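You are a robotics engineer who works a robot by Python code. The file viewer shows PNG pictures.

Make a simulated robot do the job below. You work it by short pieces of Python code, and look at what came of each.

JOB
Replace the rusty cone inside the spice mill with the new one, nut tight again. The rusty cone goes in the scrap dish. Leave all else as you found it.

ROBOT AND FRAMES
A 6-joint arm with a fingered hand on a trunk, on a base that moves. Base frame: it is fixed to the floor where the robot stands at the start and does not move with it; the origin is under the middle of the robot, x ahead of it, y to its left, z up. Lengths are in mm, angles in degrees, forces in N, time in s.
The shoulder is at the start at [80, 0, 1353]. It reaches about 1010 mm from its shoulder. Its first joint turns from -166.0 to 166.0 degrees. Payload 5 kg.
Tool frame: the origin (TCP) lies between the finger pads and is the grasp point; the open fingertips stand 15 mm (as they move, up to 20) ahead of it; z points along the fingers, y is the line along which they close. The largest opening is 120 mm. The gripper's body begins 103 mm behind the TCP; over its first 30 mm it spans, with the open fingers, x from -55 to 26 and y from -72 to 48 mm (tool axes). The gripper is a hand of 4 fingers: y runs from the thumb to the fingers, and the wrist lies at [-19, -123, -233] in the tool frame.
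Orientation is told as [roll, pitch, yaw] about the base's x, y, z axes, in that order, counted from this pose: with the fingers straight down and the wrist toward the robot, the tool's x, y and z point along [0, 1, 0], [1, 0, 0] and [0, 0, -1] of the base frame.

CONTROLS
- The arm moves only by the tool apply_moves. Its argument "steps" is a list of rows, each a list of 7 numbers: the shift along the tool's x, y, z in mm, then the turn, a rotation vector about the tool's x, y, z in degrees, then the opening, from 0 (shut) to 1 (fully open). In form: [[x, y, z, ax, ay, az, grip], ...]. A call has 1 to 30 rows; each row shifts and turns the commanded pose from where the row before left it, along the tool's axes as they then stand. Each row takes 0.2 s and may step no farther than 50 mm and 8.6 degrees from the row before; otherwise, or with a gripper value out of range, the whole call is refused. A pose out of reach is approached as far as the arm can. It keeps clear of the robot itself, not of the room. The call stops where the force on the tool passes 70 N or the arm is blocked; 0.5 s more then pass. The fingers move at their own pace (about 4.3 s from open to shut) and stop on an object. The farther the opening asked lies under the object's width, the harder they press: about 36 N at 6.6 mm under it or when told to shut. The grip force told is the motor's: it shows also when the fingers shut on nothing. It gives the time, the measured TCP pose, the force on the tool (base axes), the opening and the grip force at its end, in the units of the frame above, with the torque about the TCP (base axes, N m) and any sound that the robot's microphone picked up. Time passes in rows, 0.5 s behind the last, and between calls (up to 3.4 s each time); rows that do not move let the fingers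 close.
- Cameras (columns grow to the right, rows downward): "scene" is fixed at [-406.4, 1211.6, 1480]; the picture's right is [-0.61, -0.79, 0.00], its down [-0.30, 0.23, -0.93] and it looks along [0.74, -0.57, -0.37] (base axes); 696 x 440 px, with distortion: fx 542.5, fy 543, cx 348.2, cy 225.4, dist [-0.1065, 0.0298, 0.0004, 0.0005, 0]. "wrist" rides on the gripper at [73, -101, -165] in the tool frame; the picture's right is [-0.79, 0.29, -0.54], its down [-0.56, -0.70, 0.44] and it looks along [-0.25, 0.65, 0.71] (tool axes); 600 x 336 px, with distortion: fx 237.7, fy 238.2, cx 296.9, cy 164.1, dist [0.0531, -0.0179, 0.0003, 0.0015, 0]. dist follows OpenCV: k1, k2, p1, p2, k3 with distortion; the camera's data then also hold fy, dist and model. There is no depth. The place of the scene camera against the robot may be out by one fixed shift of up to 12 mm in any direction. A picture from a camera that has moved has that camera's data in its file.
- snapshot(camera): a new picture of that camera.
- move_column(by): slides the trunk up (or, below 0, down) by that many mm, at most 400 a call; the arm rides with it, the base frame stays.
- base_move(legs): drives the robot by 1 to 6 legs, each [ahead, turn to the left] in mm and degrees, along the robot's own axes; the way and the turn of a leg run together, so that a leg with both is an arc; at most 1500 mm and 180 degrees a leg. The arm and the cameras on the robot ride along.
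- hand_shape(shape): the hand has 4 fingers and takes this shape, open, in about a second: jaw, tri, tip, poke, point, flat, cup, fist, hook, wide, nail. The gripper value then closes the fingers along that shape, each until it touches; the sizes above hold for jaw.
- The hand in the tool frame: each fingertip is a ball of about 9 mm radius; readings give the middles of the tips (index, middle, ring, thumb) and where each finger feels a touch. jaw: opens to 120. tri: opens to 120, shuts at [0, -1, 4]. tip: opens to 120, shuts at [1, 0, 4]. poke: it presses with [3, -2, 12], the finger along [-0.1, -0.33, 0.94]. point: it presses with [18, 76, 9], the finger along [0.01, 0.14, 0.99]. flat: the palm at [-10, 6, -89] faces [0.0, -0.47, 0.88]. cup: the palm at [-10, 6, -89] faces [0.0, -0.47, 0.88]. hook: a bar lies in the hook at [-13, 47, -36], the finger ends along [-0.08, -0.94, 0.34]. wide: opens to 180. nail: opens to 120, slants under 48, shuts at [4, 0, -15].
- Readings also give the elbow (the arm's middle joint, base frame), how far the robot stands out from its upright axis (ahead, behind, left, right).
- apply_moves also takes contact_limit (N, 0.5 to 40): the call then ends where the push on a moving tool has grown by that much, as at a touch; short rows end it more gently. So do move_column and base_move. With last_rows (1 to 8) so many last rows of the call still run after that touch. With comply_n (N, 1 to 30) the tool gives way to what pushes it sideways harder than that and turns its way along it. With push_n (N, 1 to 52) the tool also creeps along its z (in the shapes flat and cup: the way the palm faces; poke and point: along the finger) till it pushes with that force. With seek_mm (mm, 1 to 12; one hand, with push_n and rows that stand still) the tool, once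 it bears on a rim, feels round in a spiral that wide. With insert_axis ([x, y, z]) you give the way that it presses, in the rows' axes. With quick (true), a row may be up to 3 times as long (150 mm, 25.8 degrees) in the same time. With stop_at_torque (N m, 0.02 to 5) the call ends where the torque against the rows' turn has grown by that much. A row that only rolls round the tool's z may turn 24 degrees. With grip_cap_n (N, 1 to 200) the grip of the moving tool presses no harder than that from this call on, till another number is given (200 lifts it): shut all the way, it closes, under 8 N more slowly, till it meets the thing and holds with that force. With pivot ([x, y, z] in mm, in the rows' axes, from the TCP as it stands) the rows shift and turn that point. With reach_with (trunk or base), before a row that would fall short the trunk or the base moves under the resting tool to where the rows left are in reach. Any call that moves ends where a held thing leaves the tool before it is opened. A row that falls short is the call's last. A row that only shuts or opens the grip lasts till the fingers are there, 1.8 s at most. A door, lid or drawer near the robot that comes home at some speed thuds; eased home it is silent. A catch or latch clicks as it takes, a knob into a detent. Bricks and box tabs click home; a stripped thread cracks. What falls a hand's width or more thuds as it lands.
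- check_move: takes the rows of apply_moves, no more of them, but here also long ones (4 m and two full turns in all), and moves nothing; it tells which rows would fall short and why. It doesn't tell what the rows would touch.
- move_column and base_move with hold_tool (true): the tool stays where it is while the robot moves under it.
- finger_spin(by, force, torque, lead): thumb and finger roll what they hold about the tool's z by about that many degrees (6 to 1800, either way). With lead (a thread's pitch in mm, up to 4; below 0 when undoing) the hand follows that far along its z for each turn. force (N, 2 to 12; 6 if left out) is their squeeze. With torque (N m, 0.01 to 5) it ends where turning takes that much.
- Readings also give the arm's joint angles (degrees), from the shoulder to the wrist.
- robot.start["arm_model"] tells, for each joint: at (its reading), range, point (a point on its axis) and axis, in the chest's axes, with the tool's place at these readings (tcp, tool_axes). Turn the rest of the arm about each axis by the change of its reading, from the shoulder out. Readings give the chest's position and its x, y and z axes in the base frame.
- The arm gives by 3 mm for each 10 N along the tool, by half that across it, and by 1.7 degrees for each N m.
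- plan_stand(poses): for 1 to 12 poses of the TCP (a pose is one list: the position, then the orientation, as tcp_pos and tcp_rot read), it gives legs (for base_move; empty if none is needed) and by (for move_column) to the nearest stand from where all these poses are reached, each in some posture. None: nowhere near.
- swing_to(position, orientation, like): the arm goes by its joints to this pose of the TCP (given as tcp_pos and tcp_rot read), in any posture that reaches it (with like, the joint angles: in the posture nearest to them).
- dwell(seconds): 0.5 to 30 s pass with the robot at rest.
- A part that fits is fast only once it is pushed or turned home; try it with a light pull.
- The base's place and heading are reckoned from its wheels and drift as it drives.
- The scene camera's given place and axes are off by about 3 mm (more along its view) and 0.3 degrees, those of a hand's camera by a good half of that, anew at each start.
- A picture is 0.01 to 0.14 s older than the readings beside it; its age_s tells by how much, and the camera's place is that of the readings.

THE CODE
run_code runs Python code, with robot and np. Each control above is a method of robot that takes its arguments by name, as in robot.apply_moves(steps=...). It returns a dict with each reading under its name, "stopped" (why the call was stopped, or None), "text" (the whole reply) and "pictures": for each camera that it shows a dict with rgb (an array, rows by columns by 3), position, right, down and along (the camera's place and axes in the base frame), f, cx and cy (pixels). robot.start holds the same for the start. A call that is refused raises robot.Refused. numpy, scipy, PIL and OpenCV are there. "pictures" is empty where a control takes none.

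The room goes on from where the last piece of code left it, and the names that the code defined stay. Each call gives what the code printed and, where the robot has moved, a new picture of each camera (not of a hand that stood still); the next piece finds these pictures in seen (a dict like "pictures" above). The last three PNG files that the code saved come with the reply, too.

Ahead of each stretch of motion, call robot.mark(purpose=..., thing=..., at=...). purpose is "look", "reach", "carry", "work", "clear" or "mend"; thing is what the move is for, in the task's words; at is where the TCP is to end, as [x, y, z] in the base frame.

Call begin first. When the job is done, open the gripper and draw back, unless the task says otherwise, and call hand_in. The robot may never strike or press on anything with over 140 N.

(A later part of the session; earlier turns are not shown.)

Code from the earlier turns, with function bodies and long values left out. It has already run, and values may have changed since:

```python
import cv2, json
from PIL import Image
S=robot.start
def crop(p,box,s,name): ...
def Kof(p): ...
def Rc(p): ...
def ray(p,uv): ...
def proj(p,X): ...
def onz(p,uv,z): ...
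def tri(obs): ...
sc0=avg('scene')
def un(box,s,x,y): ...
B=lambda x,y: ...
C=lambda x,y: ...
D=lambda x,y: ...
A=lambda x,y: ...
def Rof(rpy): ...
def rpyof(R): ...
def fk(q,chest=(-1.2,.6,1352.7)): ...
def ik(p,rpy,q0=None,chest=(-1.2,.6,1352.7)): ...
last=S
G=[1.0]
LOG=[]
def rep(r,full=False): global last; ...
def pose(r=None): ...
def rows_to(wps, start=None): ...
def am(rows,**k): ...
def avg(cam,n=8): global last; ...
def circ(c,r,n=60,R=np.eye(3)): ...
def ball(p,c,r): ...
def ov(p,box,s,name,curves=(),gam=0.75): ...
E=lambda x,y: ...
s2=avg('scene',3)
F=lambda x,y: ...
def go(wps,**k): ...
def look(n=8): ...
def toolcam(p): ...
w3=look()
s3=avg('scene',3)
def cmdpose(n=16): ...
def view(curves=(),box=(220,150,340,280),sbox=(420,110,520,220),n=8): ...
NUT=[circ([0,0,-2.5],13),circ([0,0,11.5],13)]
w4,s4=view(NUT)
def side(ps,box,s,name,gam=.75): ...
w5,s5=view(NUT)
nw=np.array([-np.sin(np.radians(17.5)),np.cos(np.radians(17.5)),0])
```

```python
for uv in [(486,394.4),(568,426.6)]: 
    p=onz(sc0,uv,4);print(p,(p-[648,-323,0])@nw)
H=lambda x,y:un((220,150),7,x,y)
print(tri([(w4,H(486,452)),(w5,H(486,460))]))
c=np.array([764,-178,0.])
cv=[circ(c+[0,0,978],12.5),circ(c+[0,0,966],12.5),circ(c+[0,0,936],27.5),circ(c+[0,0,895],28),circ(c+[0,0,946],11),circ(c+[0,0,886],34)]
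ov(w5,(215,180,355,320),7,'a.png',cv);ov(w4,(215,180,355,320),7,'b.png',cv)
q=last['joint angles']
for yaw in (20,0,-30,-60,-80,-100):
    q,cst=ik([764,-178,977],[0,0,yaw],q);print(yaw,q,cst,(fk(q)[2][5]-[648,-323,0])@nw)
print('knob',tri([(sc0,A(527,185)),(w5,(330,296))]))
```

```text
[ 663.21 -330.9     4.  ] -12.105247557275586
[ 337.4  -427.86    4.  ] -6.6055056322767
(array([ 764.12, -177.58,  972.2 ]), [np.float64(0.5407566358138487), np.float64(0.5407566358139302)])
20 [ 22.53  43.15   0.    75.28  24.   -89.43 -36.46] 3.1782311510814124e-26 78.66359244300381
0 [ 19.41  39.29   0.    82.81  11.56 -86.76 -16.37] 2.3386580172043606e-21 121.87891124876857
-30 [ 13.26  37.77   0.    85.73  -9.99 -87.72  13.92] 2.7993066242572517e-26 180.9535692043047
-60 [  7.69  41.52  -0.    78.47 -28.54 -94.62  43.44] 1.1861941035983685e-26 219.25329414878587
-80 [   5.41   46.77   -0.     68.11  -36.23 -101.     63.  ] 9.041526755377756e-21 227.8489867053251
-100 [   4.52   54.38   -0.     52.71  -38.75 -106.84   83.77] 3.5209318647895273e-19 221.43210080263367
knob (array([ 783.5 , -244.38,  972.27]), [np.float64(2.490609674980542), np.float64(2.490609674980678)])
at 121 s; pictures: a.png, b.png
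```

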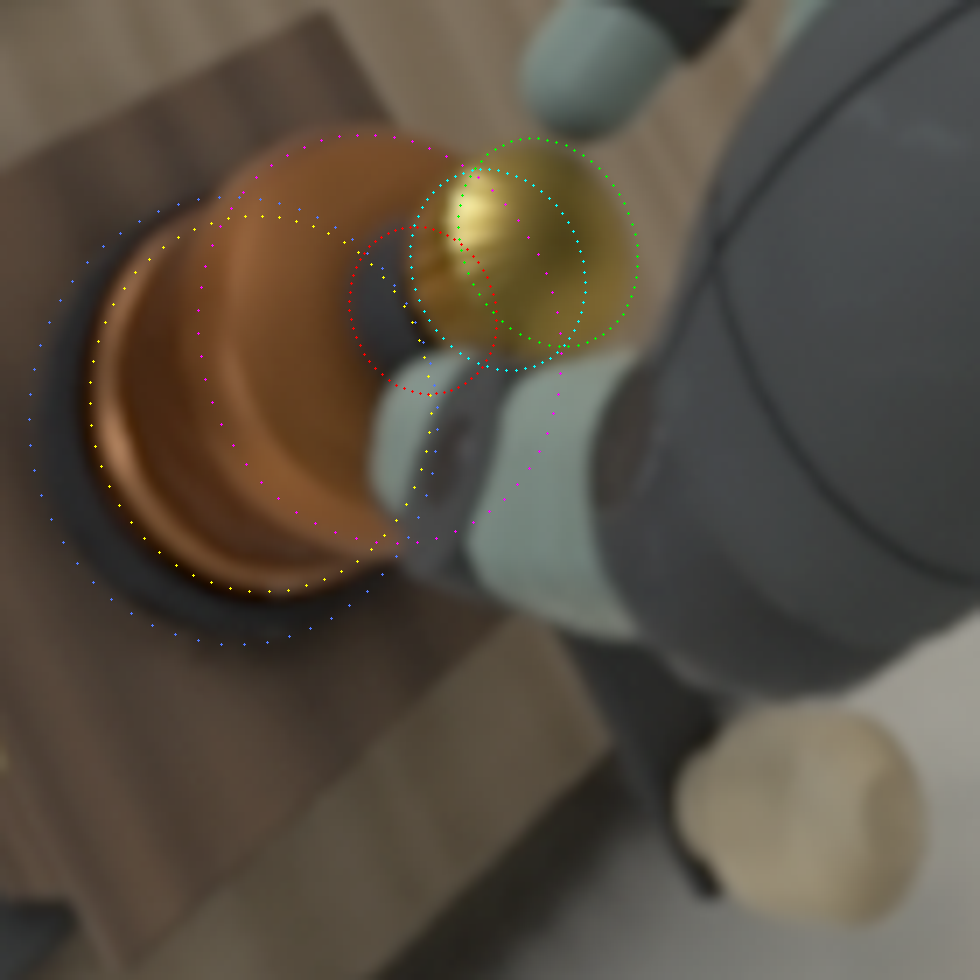

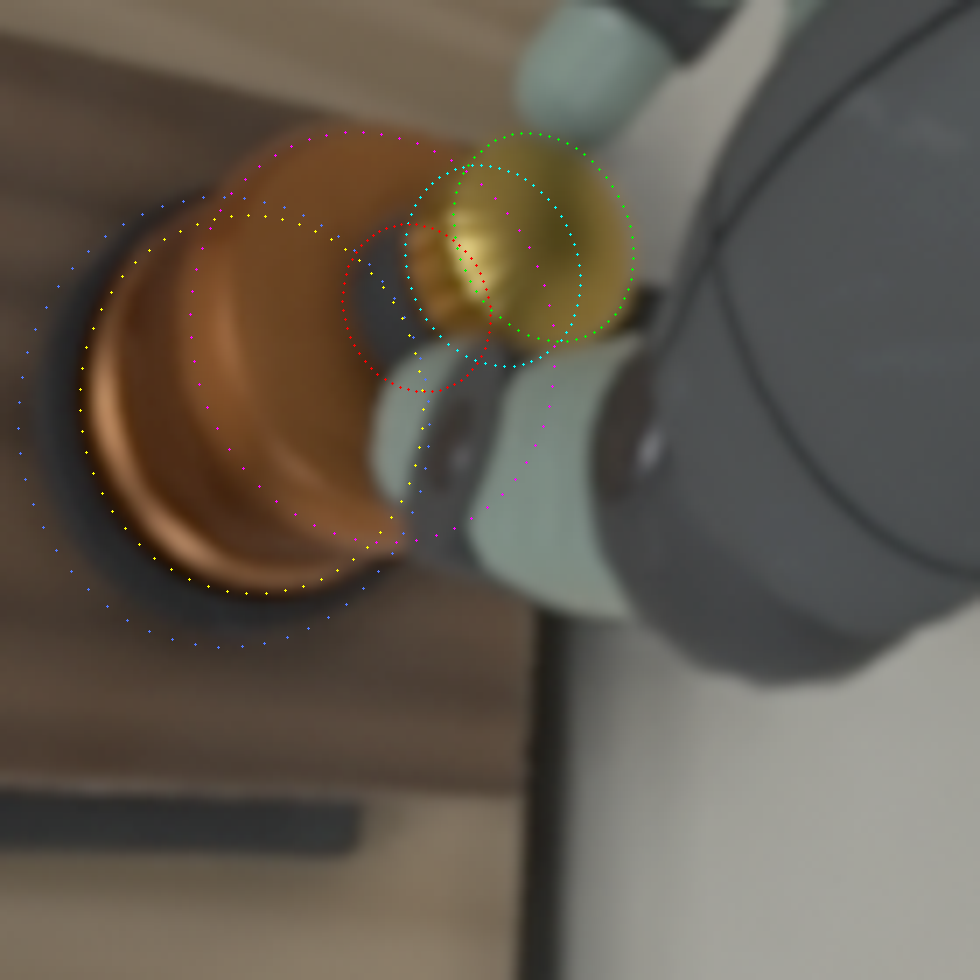

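```python
AX=np.array([764.1,-177.8])
def roll(deg,step,g):  # deg: change of yaw
    n=int(np.ceil(abs(deg)/step)); return [[0,0,0,0,0,float(-deg/n),g]]*n
def still(n,g=None): return [[0,0,0,0,0,0,G[0] if g is None else g]]*n
def short(r):
    print(r['t'],r['stopped'],'pos',r['tcp_pos'],r['tcp_rot'],'F',r.get('mean force',r['force']),'T',r['torque'],'w',r['grip_width'],r['finger_force'],r['fingertips'][0],r['fingertips'][3],{k:v for k,v in r.items() if k not in S and k not in('mean force',"joints allow a turn about the tool's z of")})
def rep(r,full=False):
    global last
    last=r; LOG.append({k:v for k,v in r.items() if k!='pictures'})
    print(r['text']) if full else short(r)
    return r
robot.mark(purpose='work',thing='nut',at=[*AX,977])
rows=rows_to([([*AX,976.5],[0,0,44.5],40,10)],cmdpose())+roll(-144.5,15,40/120)
am(rows)
am(still(1,0)+still(3,0),grip_cap_n=8)
w6,s6=view(NUT)
```

```text
123.7 None pos [764.0, -177.1, 976.3] [0.2, 0.1, -100.0] F [0.5, -0.8, -0.8] T [-0.01, -0.01, -0.01] w 40.2 0.1 [-0.3, 29.0, 4.8] [0.0, -29.6, 3.7] {}
126.1 None pos [763.6, -177.1, 975.9] [0.1, 0.1, -100.0] F [-0.33, -0.38, 0.21] T [-0.04, -0.05, -0.04] w 22.4 7.8 [0.6, 20.9, 5.3] [0.5, -18.9, 3.9] {'touch': [[2.2, 15.8, 5.8], None, None, [-0.4, -10.9, 3.4]]}
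cmd [ 764.26 -177.73  976.86] [  -0.      0.09 -100.03] | meas [ 763.6 -177.1  975.9] | fk [ 762.4  -177.2   976.26] [   0.11    0.11 -100.15] | cam [ 763.5  -176.86  974.9 ] [  -0.03    0.11 -100.01]
at 126 s; pictures: scene, wrist, a.png, b.png
```

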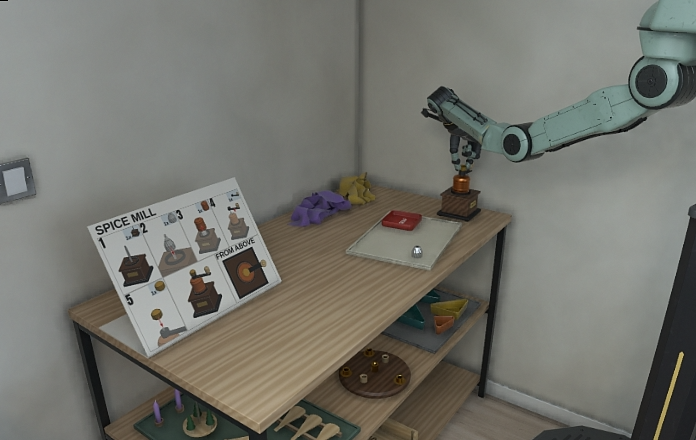

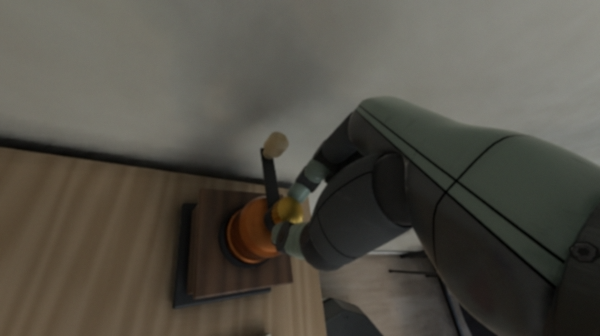

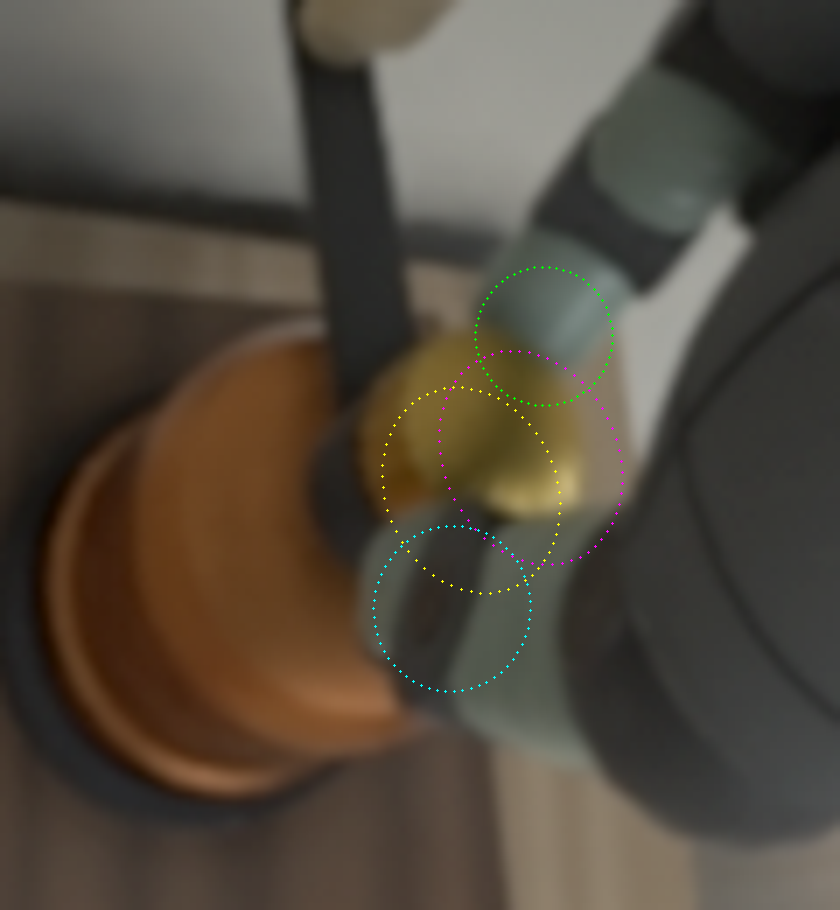

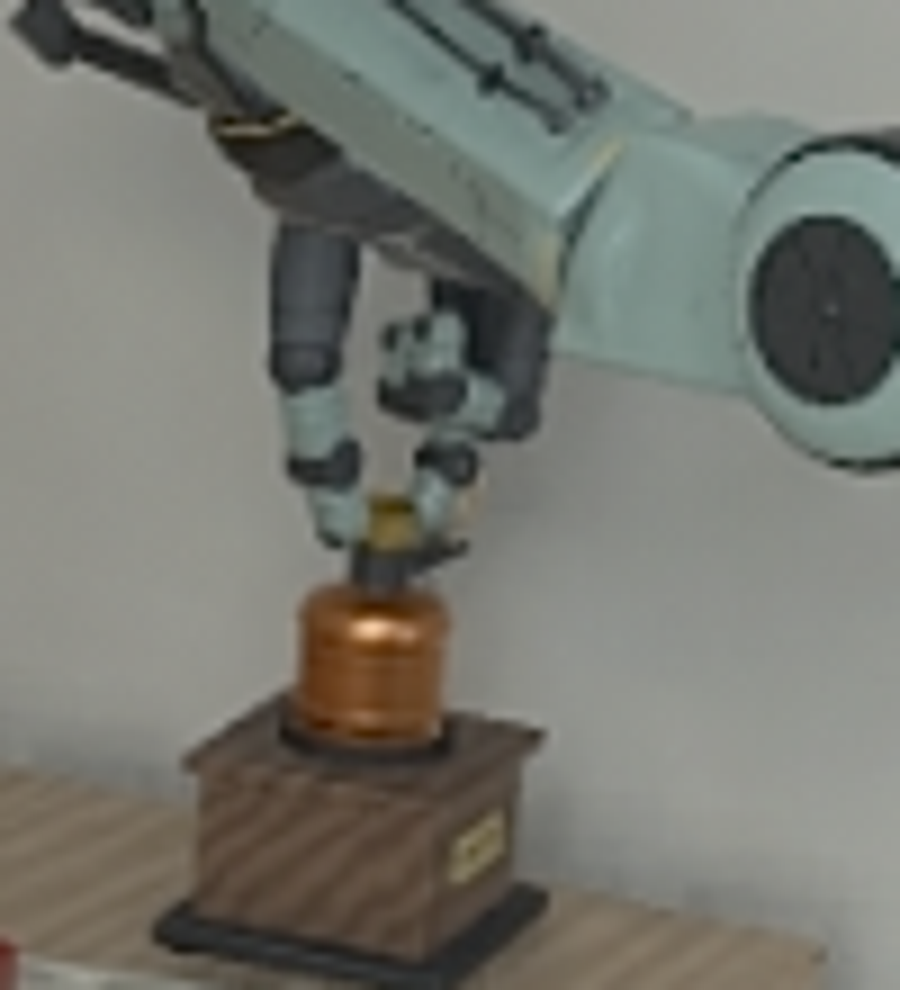

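```python
am(roll(120,12,0)+[[0,0,-1.6,0,0,0,0]]+still(4,0))
w7,s7=view(NUT)
prof=lambda s:print((s['f32'][160:178,461:464,0]-s['f32'][160:178,461:464,2]).mean(1).round())
prof(s5);prof(s7)
```

```text
129.4 None pos [768.0, -178.9, 977.9] [0.0, -0.2, 20.3] F [-0.66, -4.66, -1.81] T [-0.05, 0.0, -0.03] w 19.5 7.9 [1.2, 20.3, 4.7] [0.3, -21.2, 3.9] {'touch': [[2.6, 13.0, 5.2], None, None, [-1.1, -12.3, 3.4]]}
cmd [ 764.34 -177.98  978.35] [-0.01  0.02 19.94] | meas [ 768.  -178.9  977.9] | fk [ 764.93 -180.65  978.73] [-0.09 -0.12 20.31] | cam [ 766.49 -180.23  975.45] [-0.2  -0.11 20.21]
[ 5.  5.  6. 10. 19. 32. 44. 53. 57. 53. 38. 16.  1. -3.  2. 15. 30. 46.]
[ 6.  6.  7. 11. 21. 34. 46. 57. 62. 57. 40. 16.  1. -3.  2. 14. 29. 44.]
at 129 s; pictures: scene, wrist, a.png, b.png
```

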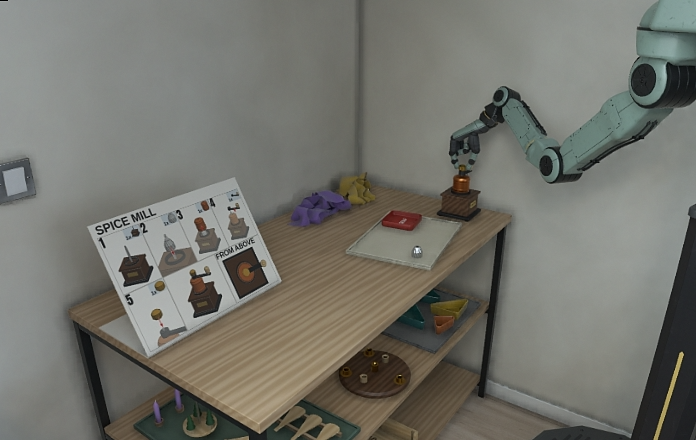

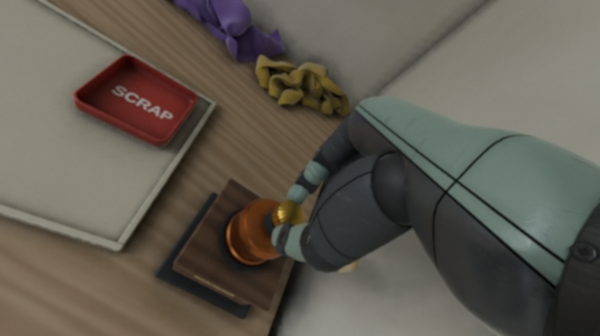

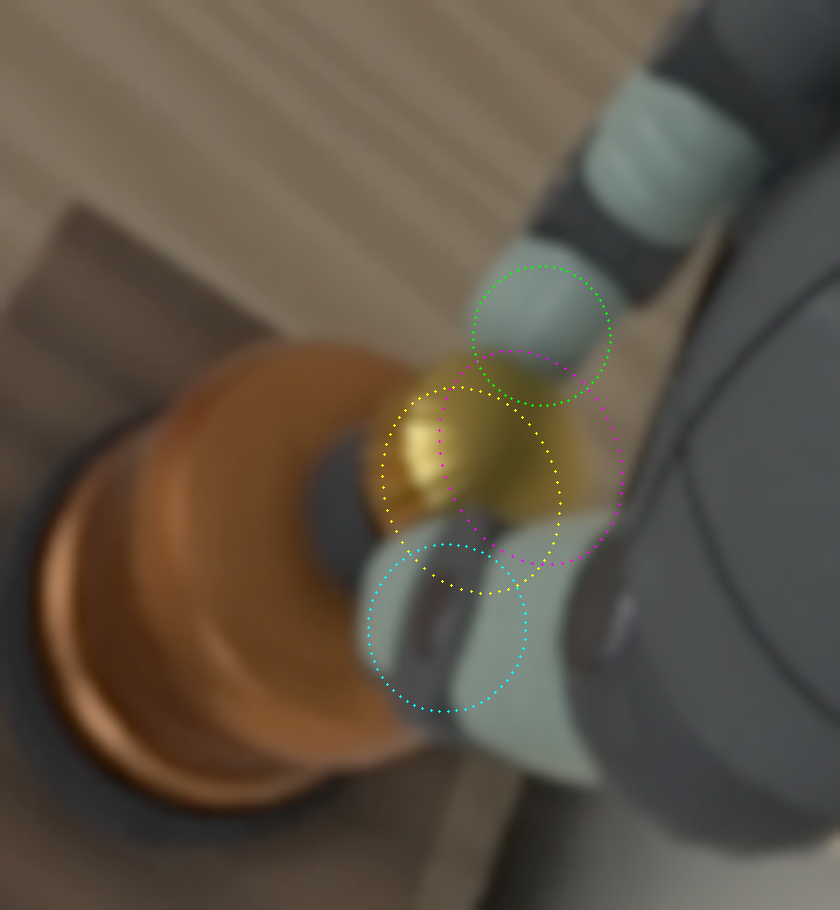

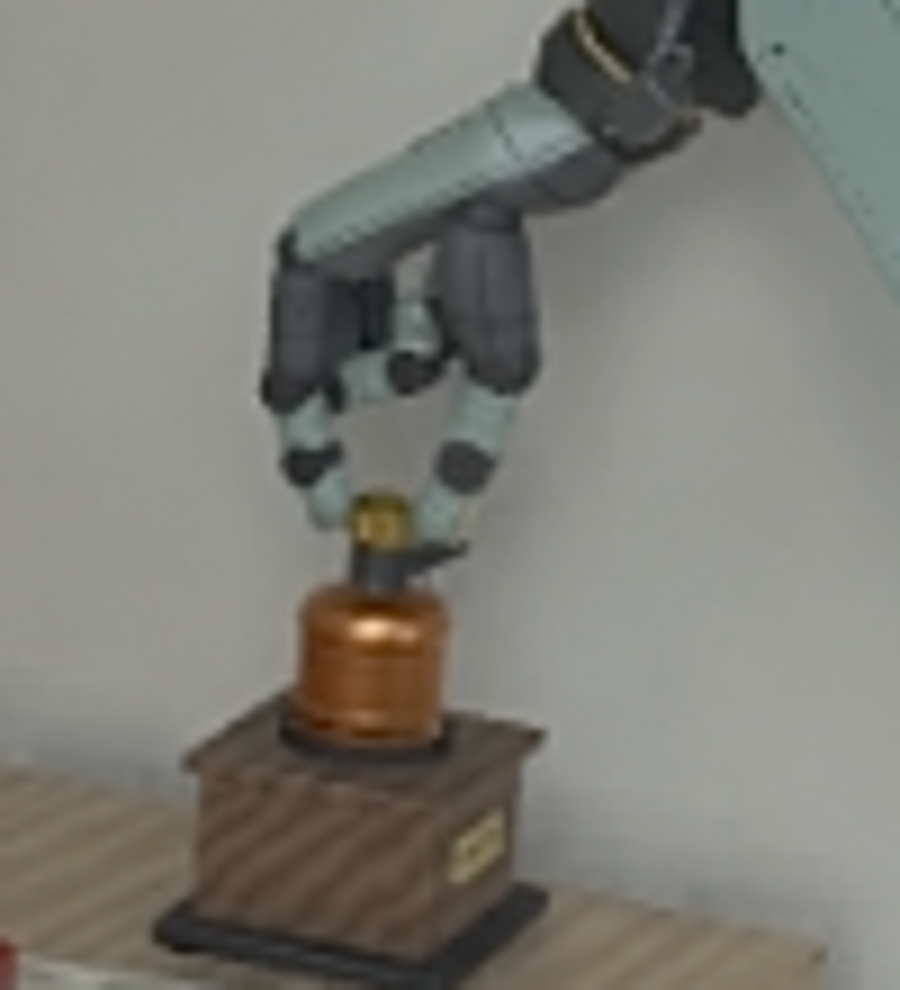

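```python
AX=np.array([765.2,-178.9])
am(rows_to([([*AX,979.5],[0,0,20],0,10)],cmdpose())+still(4))
s8=avg('scene',4);prof(s8)
```

```text
130.5 None pos [768.3, -179.4, 978.1] [0.0, -0.1, 20.3] F [-1.87, -3.79, -2.55] T [-0.04, 0.03, 0.02] w 19.5 8.1 [1.2, 20.3, 4.7] [0.3, -21.2, 3.9] {'touch': [[1.4, 13.0, 4.9], None, None, [0.7, -13.4, 4.1]]}
[ 6.  7.  7. 11. 21. 34. 46. 58. 63. 59. 41. 17.  1. -3.  2. 14. 29. 43.]
at 131 s; pictures: scene, wrist
```

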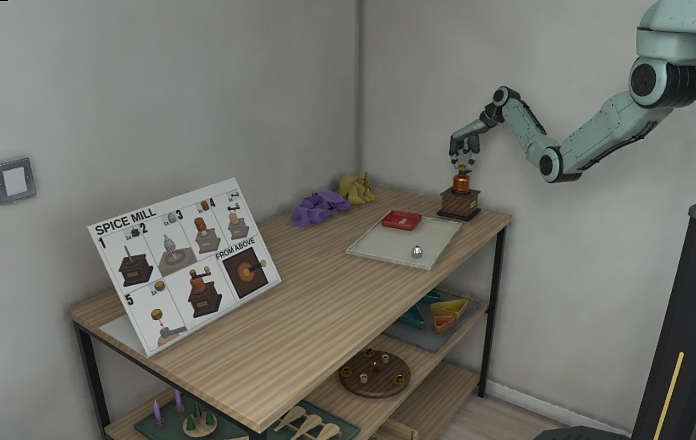

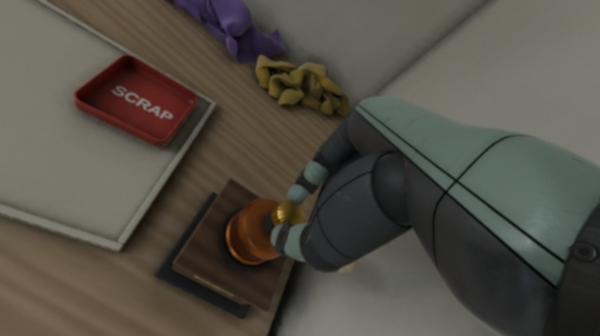

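```python
AX=np.array([765.3,-179.8]); turned=890+120
def undo_stroke(z):
    global turned
    g=38/120
    rows=still(1,g)+rows_to([([*AX,z],[0,0,14.5],38,10)],cmdpose())+roll(-114.5,16.5,g)
    am(rows+still(2,0))
    am(roll(120,12,0)+[[0,0,-2.6,0,0,0,0]]+still(4,0)); turned+=120
    prof(avg('scene',4))
undo_stroke(976.8)
w8,s8=view(NUT)
```

```text
136.7 None pos [765.1, -181.2, 975.6] [-0.2, -0.1, -100.1] F [-0.84, -1.74, -0.02] T [-0.03, 0.0, -0.02] w 20.5 7.8 [1.2, 18.8, 5.2] [0.6, -22.3, 2.6] {'touch': [[2.0, 11.9, 5.2], None, None, [0.3, -14.8, 2.9]]}
139.9 None pos [766.7, -180.7, 977.1] [-0.2, -0.1, 20.3] F [1.77, -1.66, -1.91] T [-0.01, -0.01, 0.0] w 20.1 7.7 [1.2, 18.8, 5.2] [0.6, -22.3, 2.6] {'touch': [[1.4, 11.9, 5.4], None, None, [-0.7, -14.2, 2.3]]}
[ 6.  6.  8. 13. 24. 37. 48. 57. 61. 55. 37. 15.  0. -3.  2. 14. 28. 42.]
cmd [ 765.41 -179.77  979.49] [-0.03  0.01 20.01] | meas [ 766.7 -180.7  977.1] | fk [ 766.   -178.13  976.64] [-0.15  0.08 20.32] | cam [ 767.72 -180.47  974.93] [-0.34  0.06 20.26]
at 140 s; pictures: scene, wrist, a.png, b.png
```

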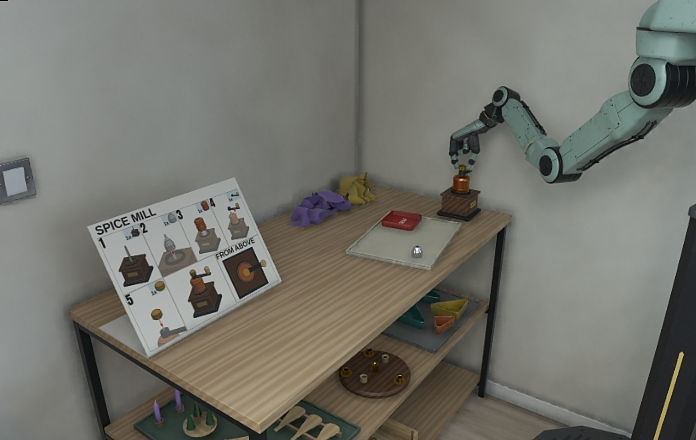

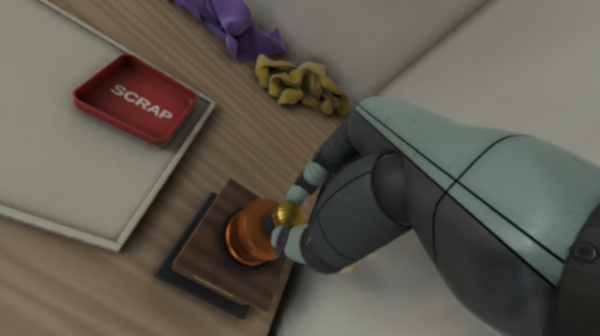

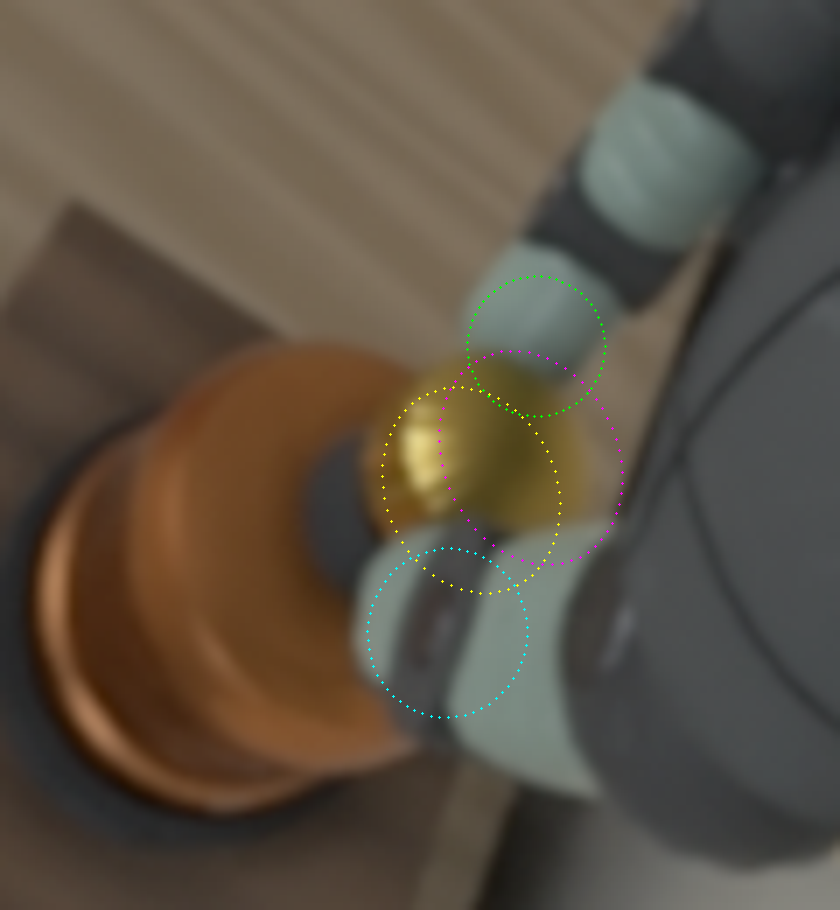

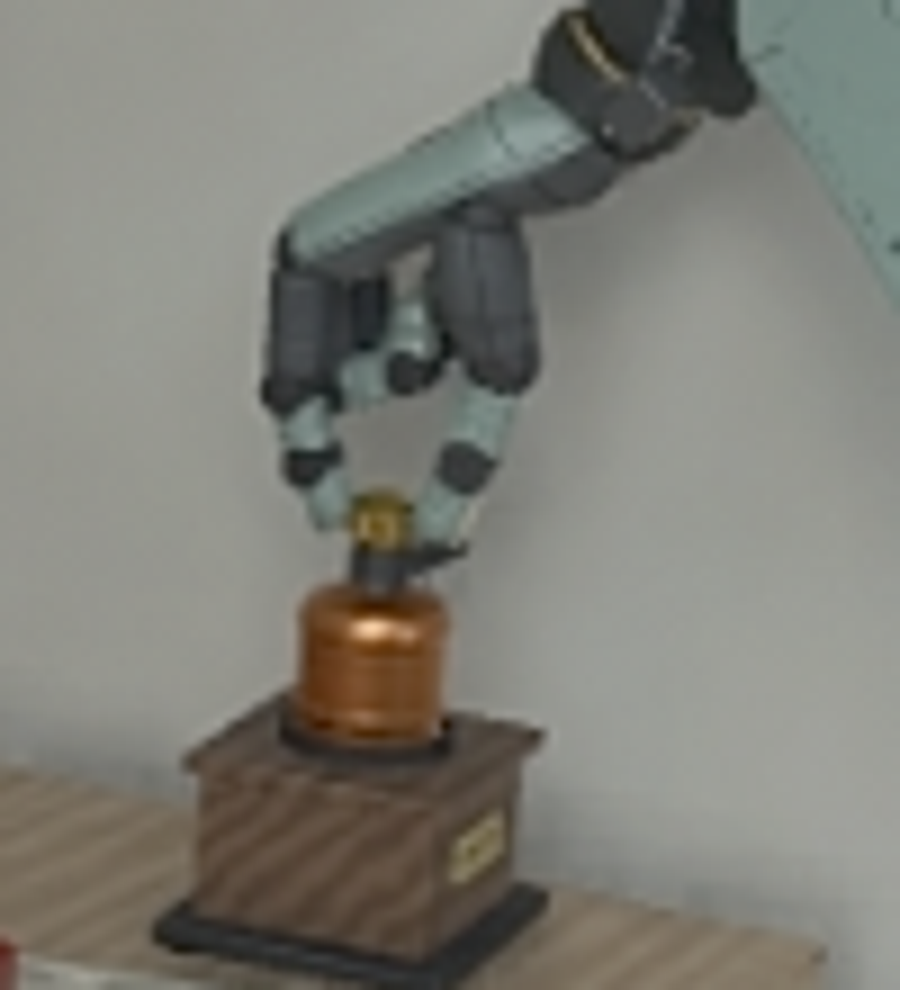

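```python
AX=np.array([765.3,-179.3]); zz=977.0
for i in range(3):
    undo_stroke(zz); zz+=0.35
    if last['mean force'][2]>-1.0 or last['stopped']: break
print(turned)
w8,s8=view(NUT)
```

```text
145.1 None pos [764.7, -179.7, 977.0] [-0.1, 0.2, -100.0] F [-0.05, 0.26, 0.17] T [-0.04, 0.03, -0.01] w 23.8 8.7 [1.1, 21.2, 5.6] [0.1, -19.9, 3.0] {'touch': [[0.9, 13.9, 5.2], None, None, [0.1, -11.6, 2.8]]}
148.2 None pos [764.4, -179.5, 977.1] [0.2, 0.1, 20.3] F [0.44, -4.51, -1.6] T [0.01, -0.05, -0.03] w 23.2 7.9 [1.0, 20.9, 4.1] [-0.1, -20.1, 2.9] {'touch': [[0.3, 13.6, 4.3], None, None, [-0.8, -12.4, 2.8]]}
[ 6.  5.  7. 13. 23. 33. 43. 53. 58. 54. 37. 15.  0. -3.  3. 15. 30. 45.]
153.6 None pos [765.9, -179.9, 977.0] [0.0, 0.1, -100.1] F [-1.11, -1.17, 0.1] T [-0.05, 0.0, 0.01] w 22.9 7.8 [1.2, 18.7, 5.2] [-0.5, -21.4, 3.0] {'touch': [[2.0, 12.8, 4.9], None, None, [0.3, -13.3, 3.0]]}
156.7 None pos [766.2, -179.8, 979.0] [-0.1, 0.1, 20.0] F [0.71, -1.68, -2.73] T [-0.01, -0.02, 0.02] w 21.7 7.8 [2.1, 18.4, 4.5] [0.0, -21.8, 3.3] {'touch': [[2.0, 11.4, 5.3], None, None, [0.1, -14.3, 3.3]]}
[ 6.  6.  8. 14. 24. 34. 43. 52. 55. 50. 34. 14.  0. -2.  3. 15. 30. 45.]
161.7 None pos [764.9, -179.5, 976.6] [0.3, -0.2, -100.0] F [-0.39, -2.46, 0.27] T [0.0, 0.02, 0.0] w 19.8 8.6 [1.4, 19.3, 5.8] [-0.6, -21.5, 2.7] {'touch': [[0.7, 12.7, 4.5], None, None, [-1.1, -13.0, 3.3]]}
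164.8 None pos [766.2, -179.5, 980.2] [0.0, 0.0, 20.1] F [0.14, 0.04, -0.39] T [0.03, 0.02, -0.01] w 21.3 7.8 [2.4, 18.7, 4.4] [-0.6, -21.5, 2.7] {'touch': [[1.5, 13.1, 5.3], None, None, [0.0, -12.7, 3.0]]}
[ 5.  6. 11. 22. 36. 47. 54. 56. 52. 39. 19.  4. -3. -4.  2. 15. 30. 44.]
1490
cmd [ 765.59 -179.19  980.36] [-0.15 -0.07 19.93] | meas [ 766.2 -179.5  980.2] | fk [ 765.98 -179.74  981.25] [ 0.08 -0.04 19.97] | cam [ 766.24 -180.14  978.7 ] [-0.16  0.02 20.01]
at 165 s; pictures: scene, wrist, a.png, b.png
```

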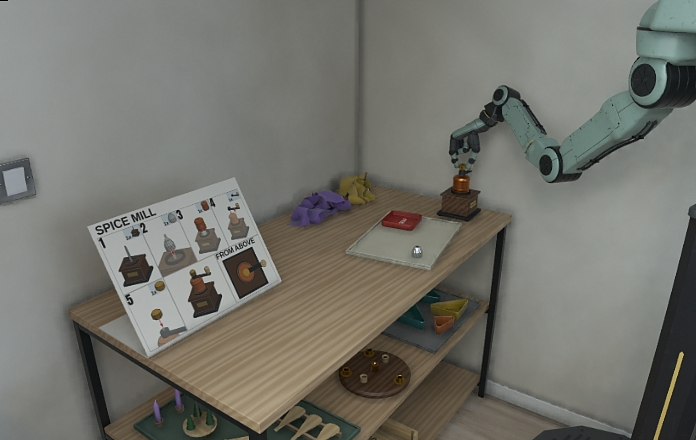

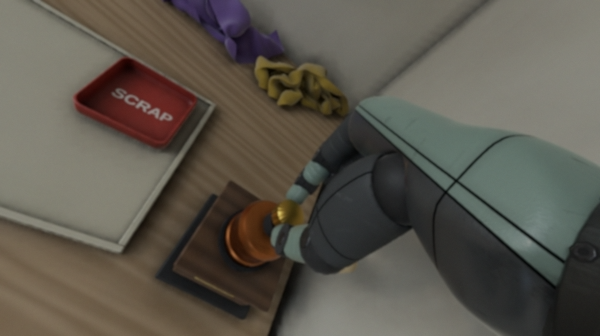

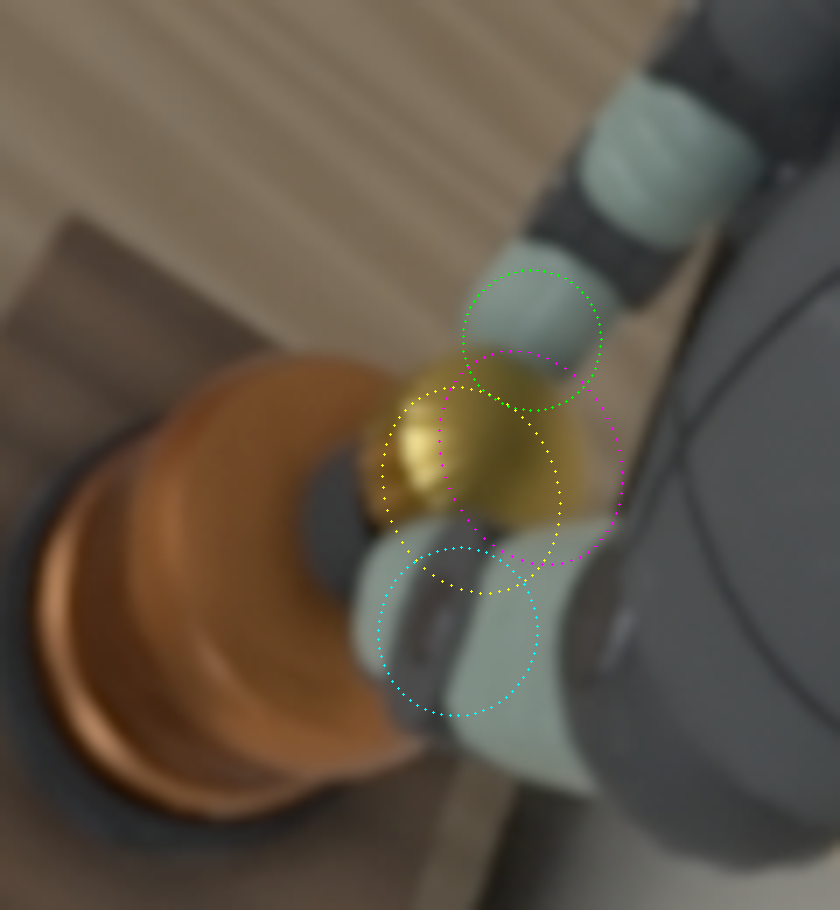

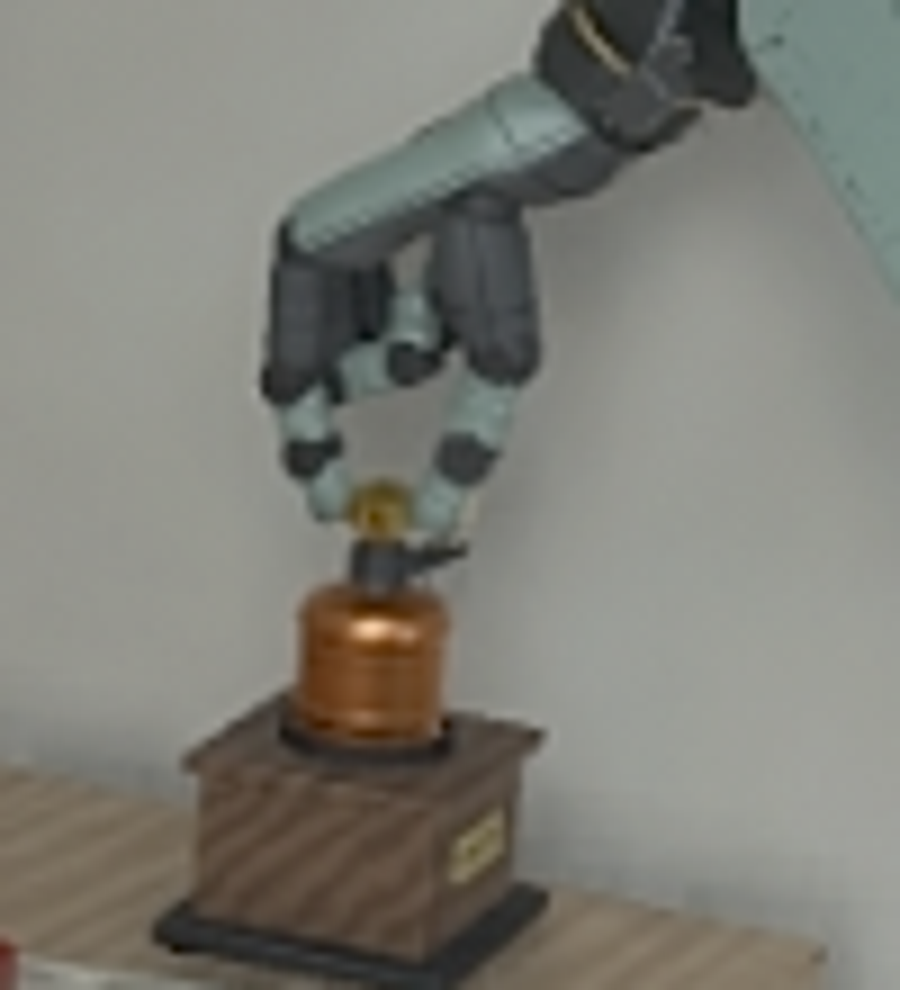

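```python
wNutOff=w8
robot.mark(purpose='carry',thing='nut',at=[730,137,820])
go([([*AX,990],[0,0,20],0,5),([*AX,1003],[0,0,20],0,13),([762,-150,1005],[0,0,20],0,20)])
w9,s9=view(NUT,box=(230,150,370,290),sbox=(410,110,510,220))
```

```text
166.3 None pos [762.8, -151.7, 1004.6] [0.0, 0.0, 20.1] F [0.5, 0.1, -0.2] T [0.0, 0.0, 0.02] w 21.3 8.1 [2.4, 18.7, 4.4] [-0.6, -21.5, 2.7] {'touch': [[1.4, 13.0, 5.1], None, None, [0.7, -13.5, 3.6]]}
cmd [ 762.29 -150.15 1004.8 ] [-0.06  0.05 19.99] | meas [ 762.8 -151.7 1004.6] | fk [ 762.06 -151.01 1003.95] [ 0.01  0.01 19.99] | cam [ 762.14 -150.94 1002.3 ] [-0.12 -0.04 19.94]
at 166 s; pictures: scene, wrist, a.png, b.png
```

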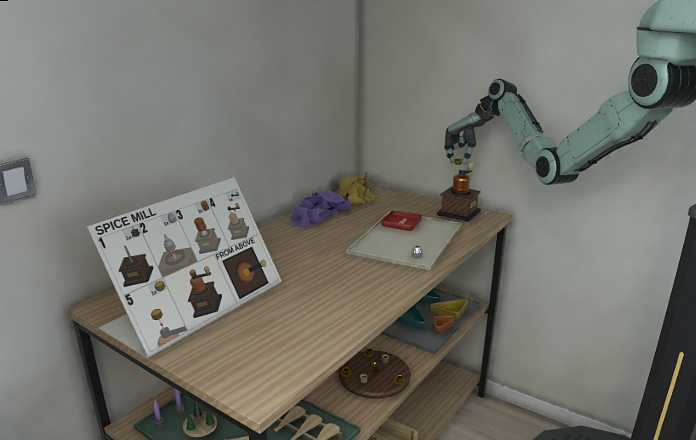

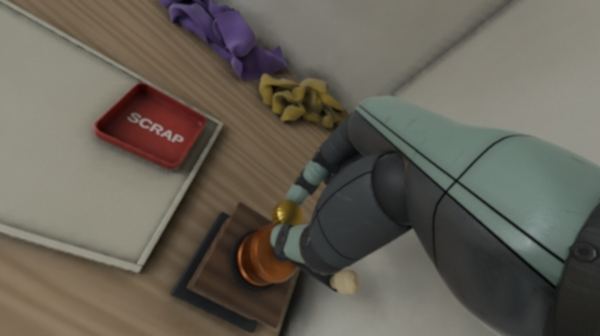

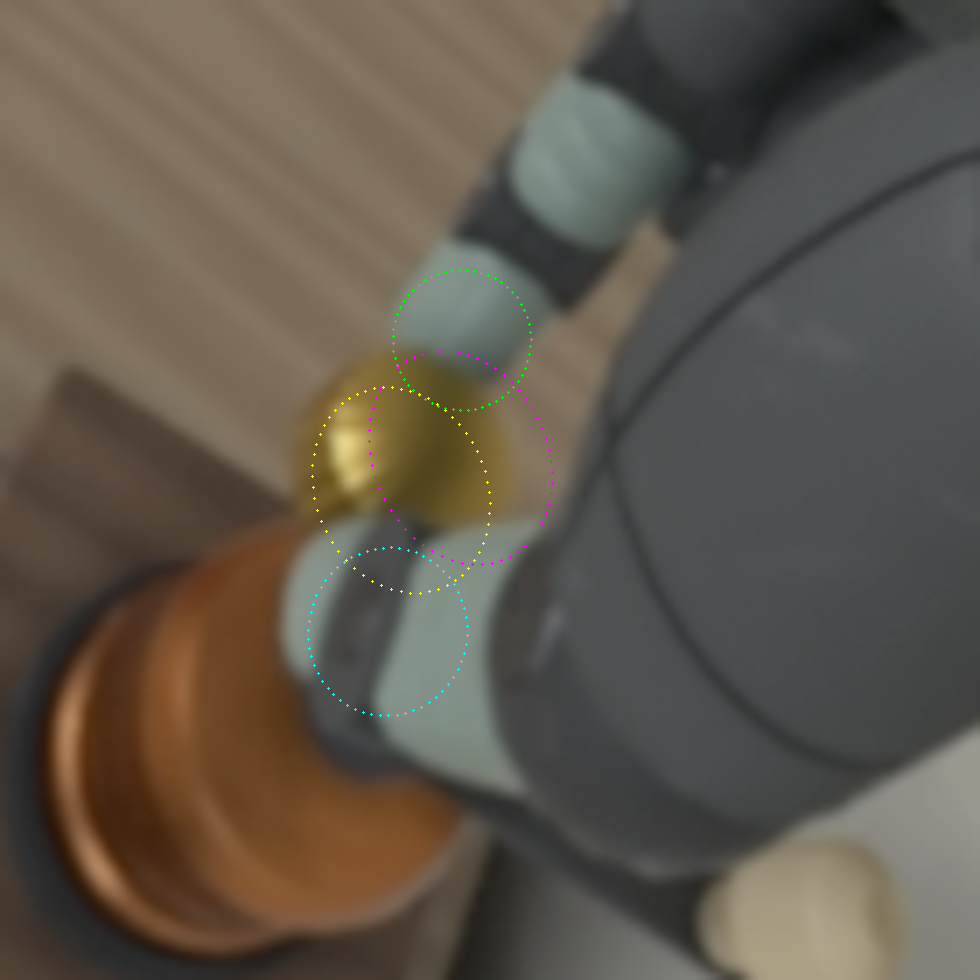

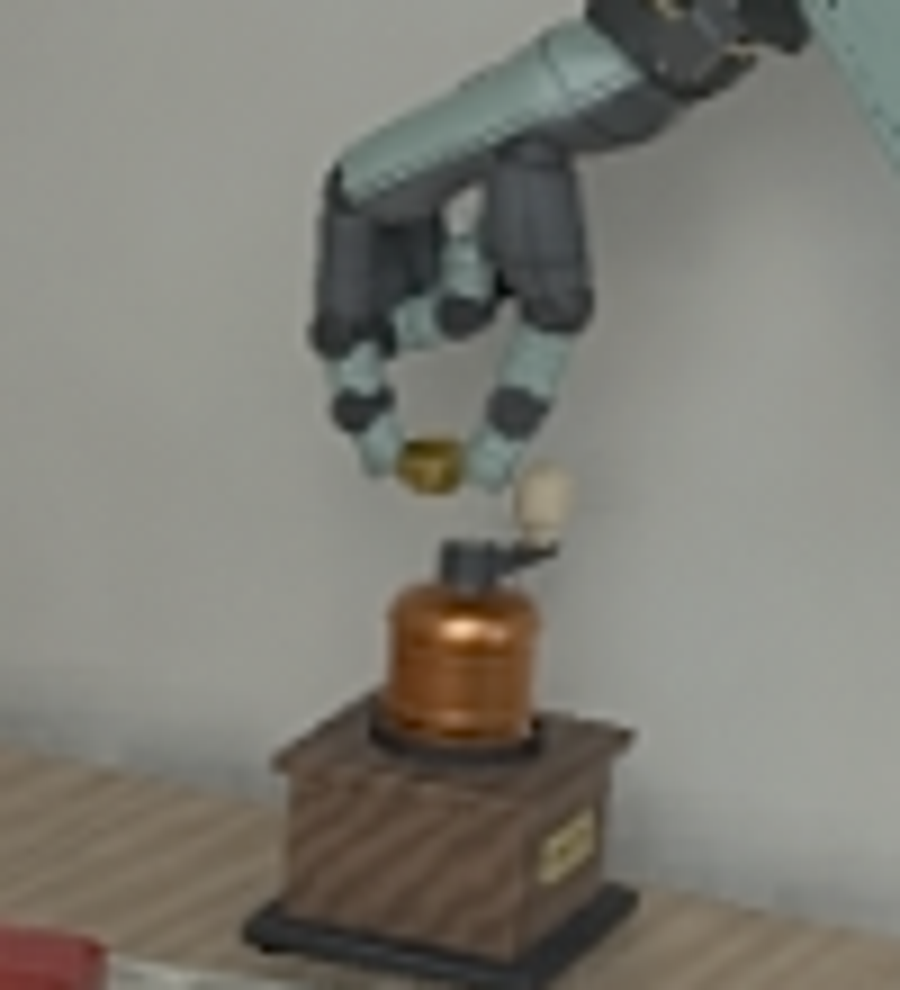

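```python
Y=[0,0,20]
go([([750,-40,990],Y,0,38),([735,95,910],Y,0,40),([730,137,865],Y,0,32),([730,137,836],Y,0,15)])
w10=look(4)
go([([730,137,810],Y,0,2.5)],contact_limit=2.0)
w11,s11=view(NUT,sbox=(350,180,450,280))
```

```text
169.1 None pos [730.1, 135.7, 836.8] [0.0, 0.0, 20.1] F [-0.6, 0.2, -1.2] T [0.03, 0.0, -0.01] w 21.3 7.7 [2.4, 18.7, 4.4] [-0.6, -21.5, 2.7] {'touch': [[1.1, 12.9, 4.8], None, None, [1.5, -12.8, 4.6]]}
cmd [729.99 136.99 836.16] [-0.15 -0.1  20.07] | meas [730.1 135.7 836.8] | fk [729.61 135.35 837.18] [ 0.08  0.02 20.01] | cam [730.04 135.26 834.  ] [-0.06  0.05 20.08]
171.0 stopped in row 7: the force on the tool changed by as much as was asked; the commanded pose now lies on the row's line, as far along as the tool got pos [729.4, 136.2, 824.8] [0.0, 0.0, 20.1] F [1.2, -0.2, -0.2] T [-0.01, 0.0, -0.03] w 21.5 8.0 [2.4, 18.7, 4.4] [-0.6, -21.5, 2.7] {'touch': [[1.0, 12.5, 5.1], None, None, [1.1, -13.3, 2.5]], 'stopped in row 7': "the force on the tool changed by as much as was asked; the commanded pose now lies on the row's line, as far along as the tool got"}
cmd [729.84 137.06 824.21] [ 0.05 -0.02 20.06] | meas [729.4 136.2 824.8] | fk [729.26 134.96 825.03] [ 0.03  0.02 19.94] | cam [728.94 134.96 823.9 ] [-0.11 -0.04 19.98]
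at 171 s; pictures: scene, wrist, a.png, b.png
```

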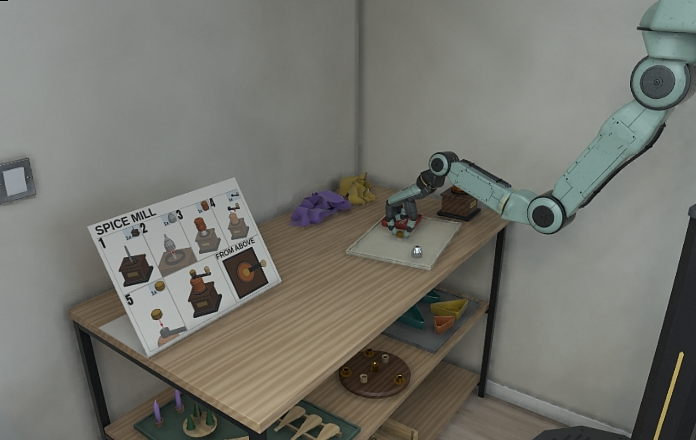

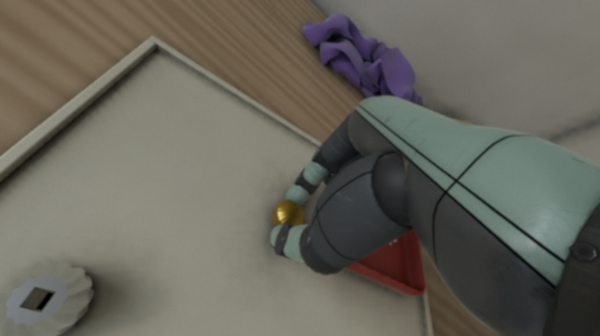

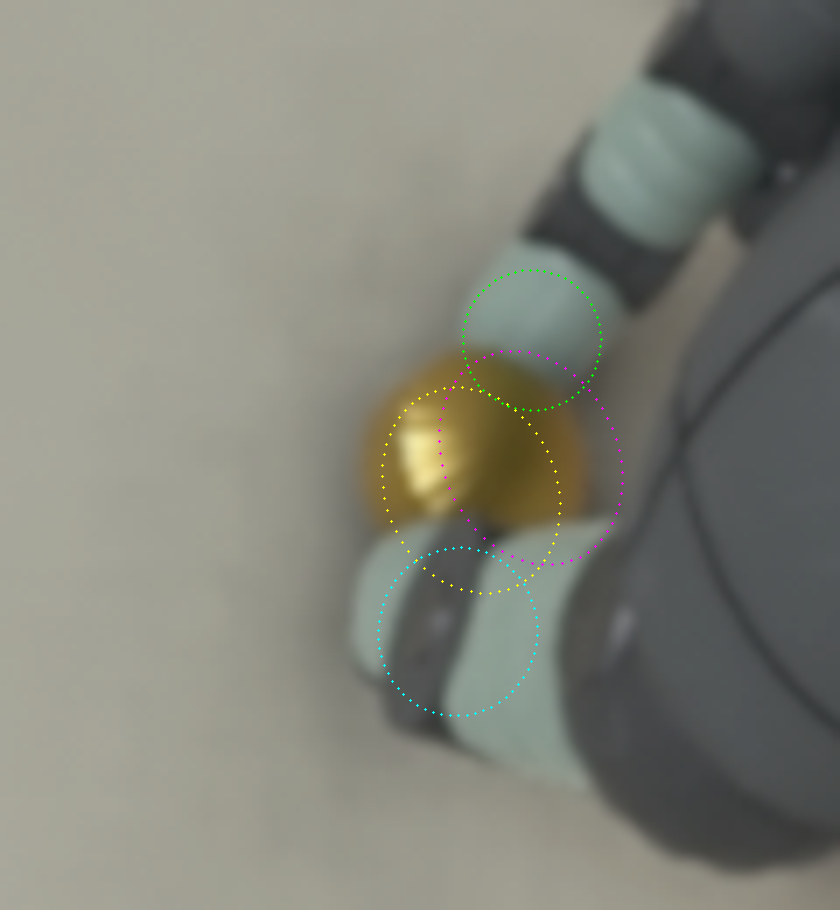

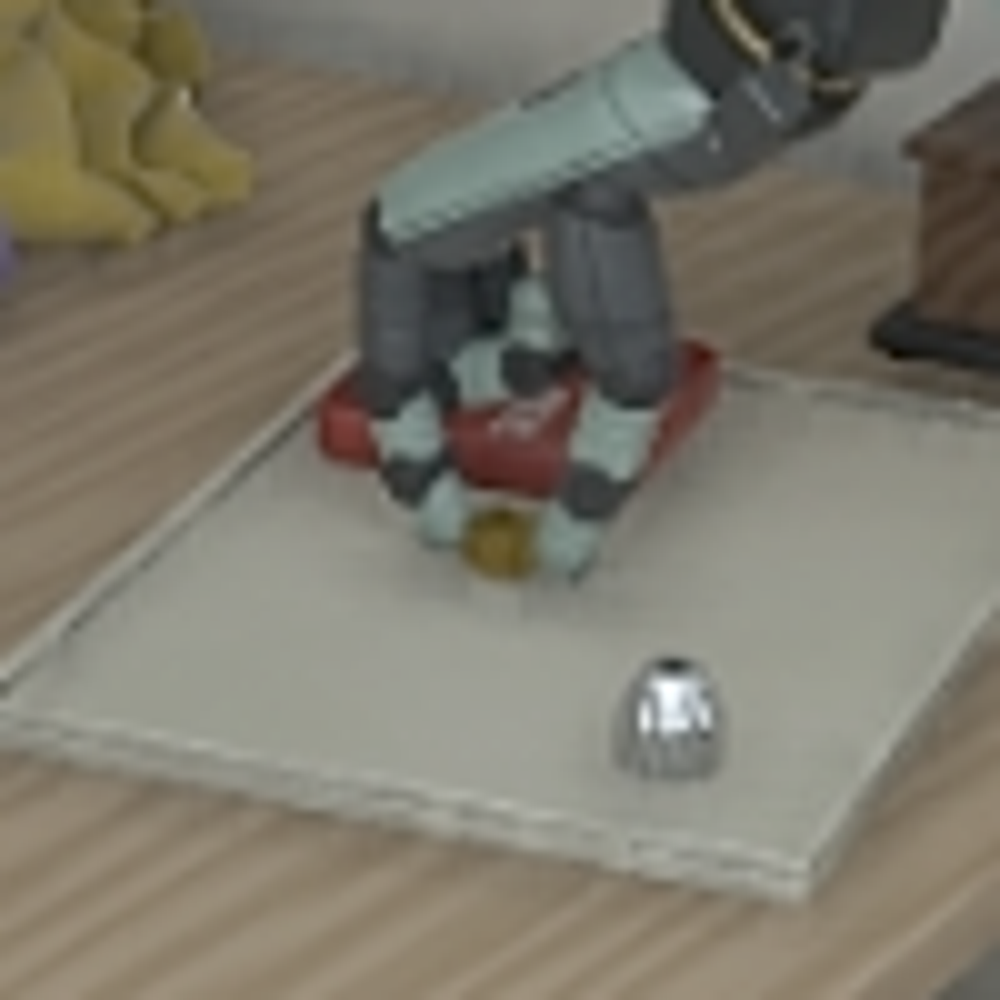

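```python
def ortho(p,c,z,half,name=None,res=0.1,gam=.75,yaw=0):
    # top view: up = +x (turned by yaw), left = +y
    n=int(2*half/res); a=(np.arange(n)-n/2+.5)*res
    U,V=np.meshgrid(-a,-a,indexing='ij'); cs,sn=np.cos(np.radians(yaw)),np.sin(np.radians(yaw))
    X=np.c_[c[0]+cs*U.ravel()-sn*V.ravel(),c[1]+sn*U.ravel()+cs*V.ravel(),np.full(n*n,z)]
    uv=proj(p,X).astype(np.float32).reshape(n,n,2)
    im=cv2.remap(p['f32'],uv[...,0],uv[...,1],cv2.INTER_CUBIC); im=(255*(np.clip(im,0,255)/255)**gam).astype(np.uint8)
    for k in np.arange(-int(half//10)*10,half,10):
        for l in np.arange(-int(half//10)*10,half,10): cv2.circle(im,(int(n/2+k/res),int(n/2+l/res)),2,(255,0,0) if k==0 and l==0 else (0,255,0),-1)
    if name: Image.fromarray(im).save(name)
    return im
side([w10,w11],(0,246,120,336),7,'a.png')
ov(w5,(30,0,90,35),14,'b.png')
print(tri([(w11,(37,299)),(sc0,un((400,235),20,347,230))]))
```

```text
(array([597.02, 192.15, 844.53]), [np.float64(0.23862189097295095), np.float64(0.2386218909731064)])
at 171 s; pictures: a.png, b.png
```

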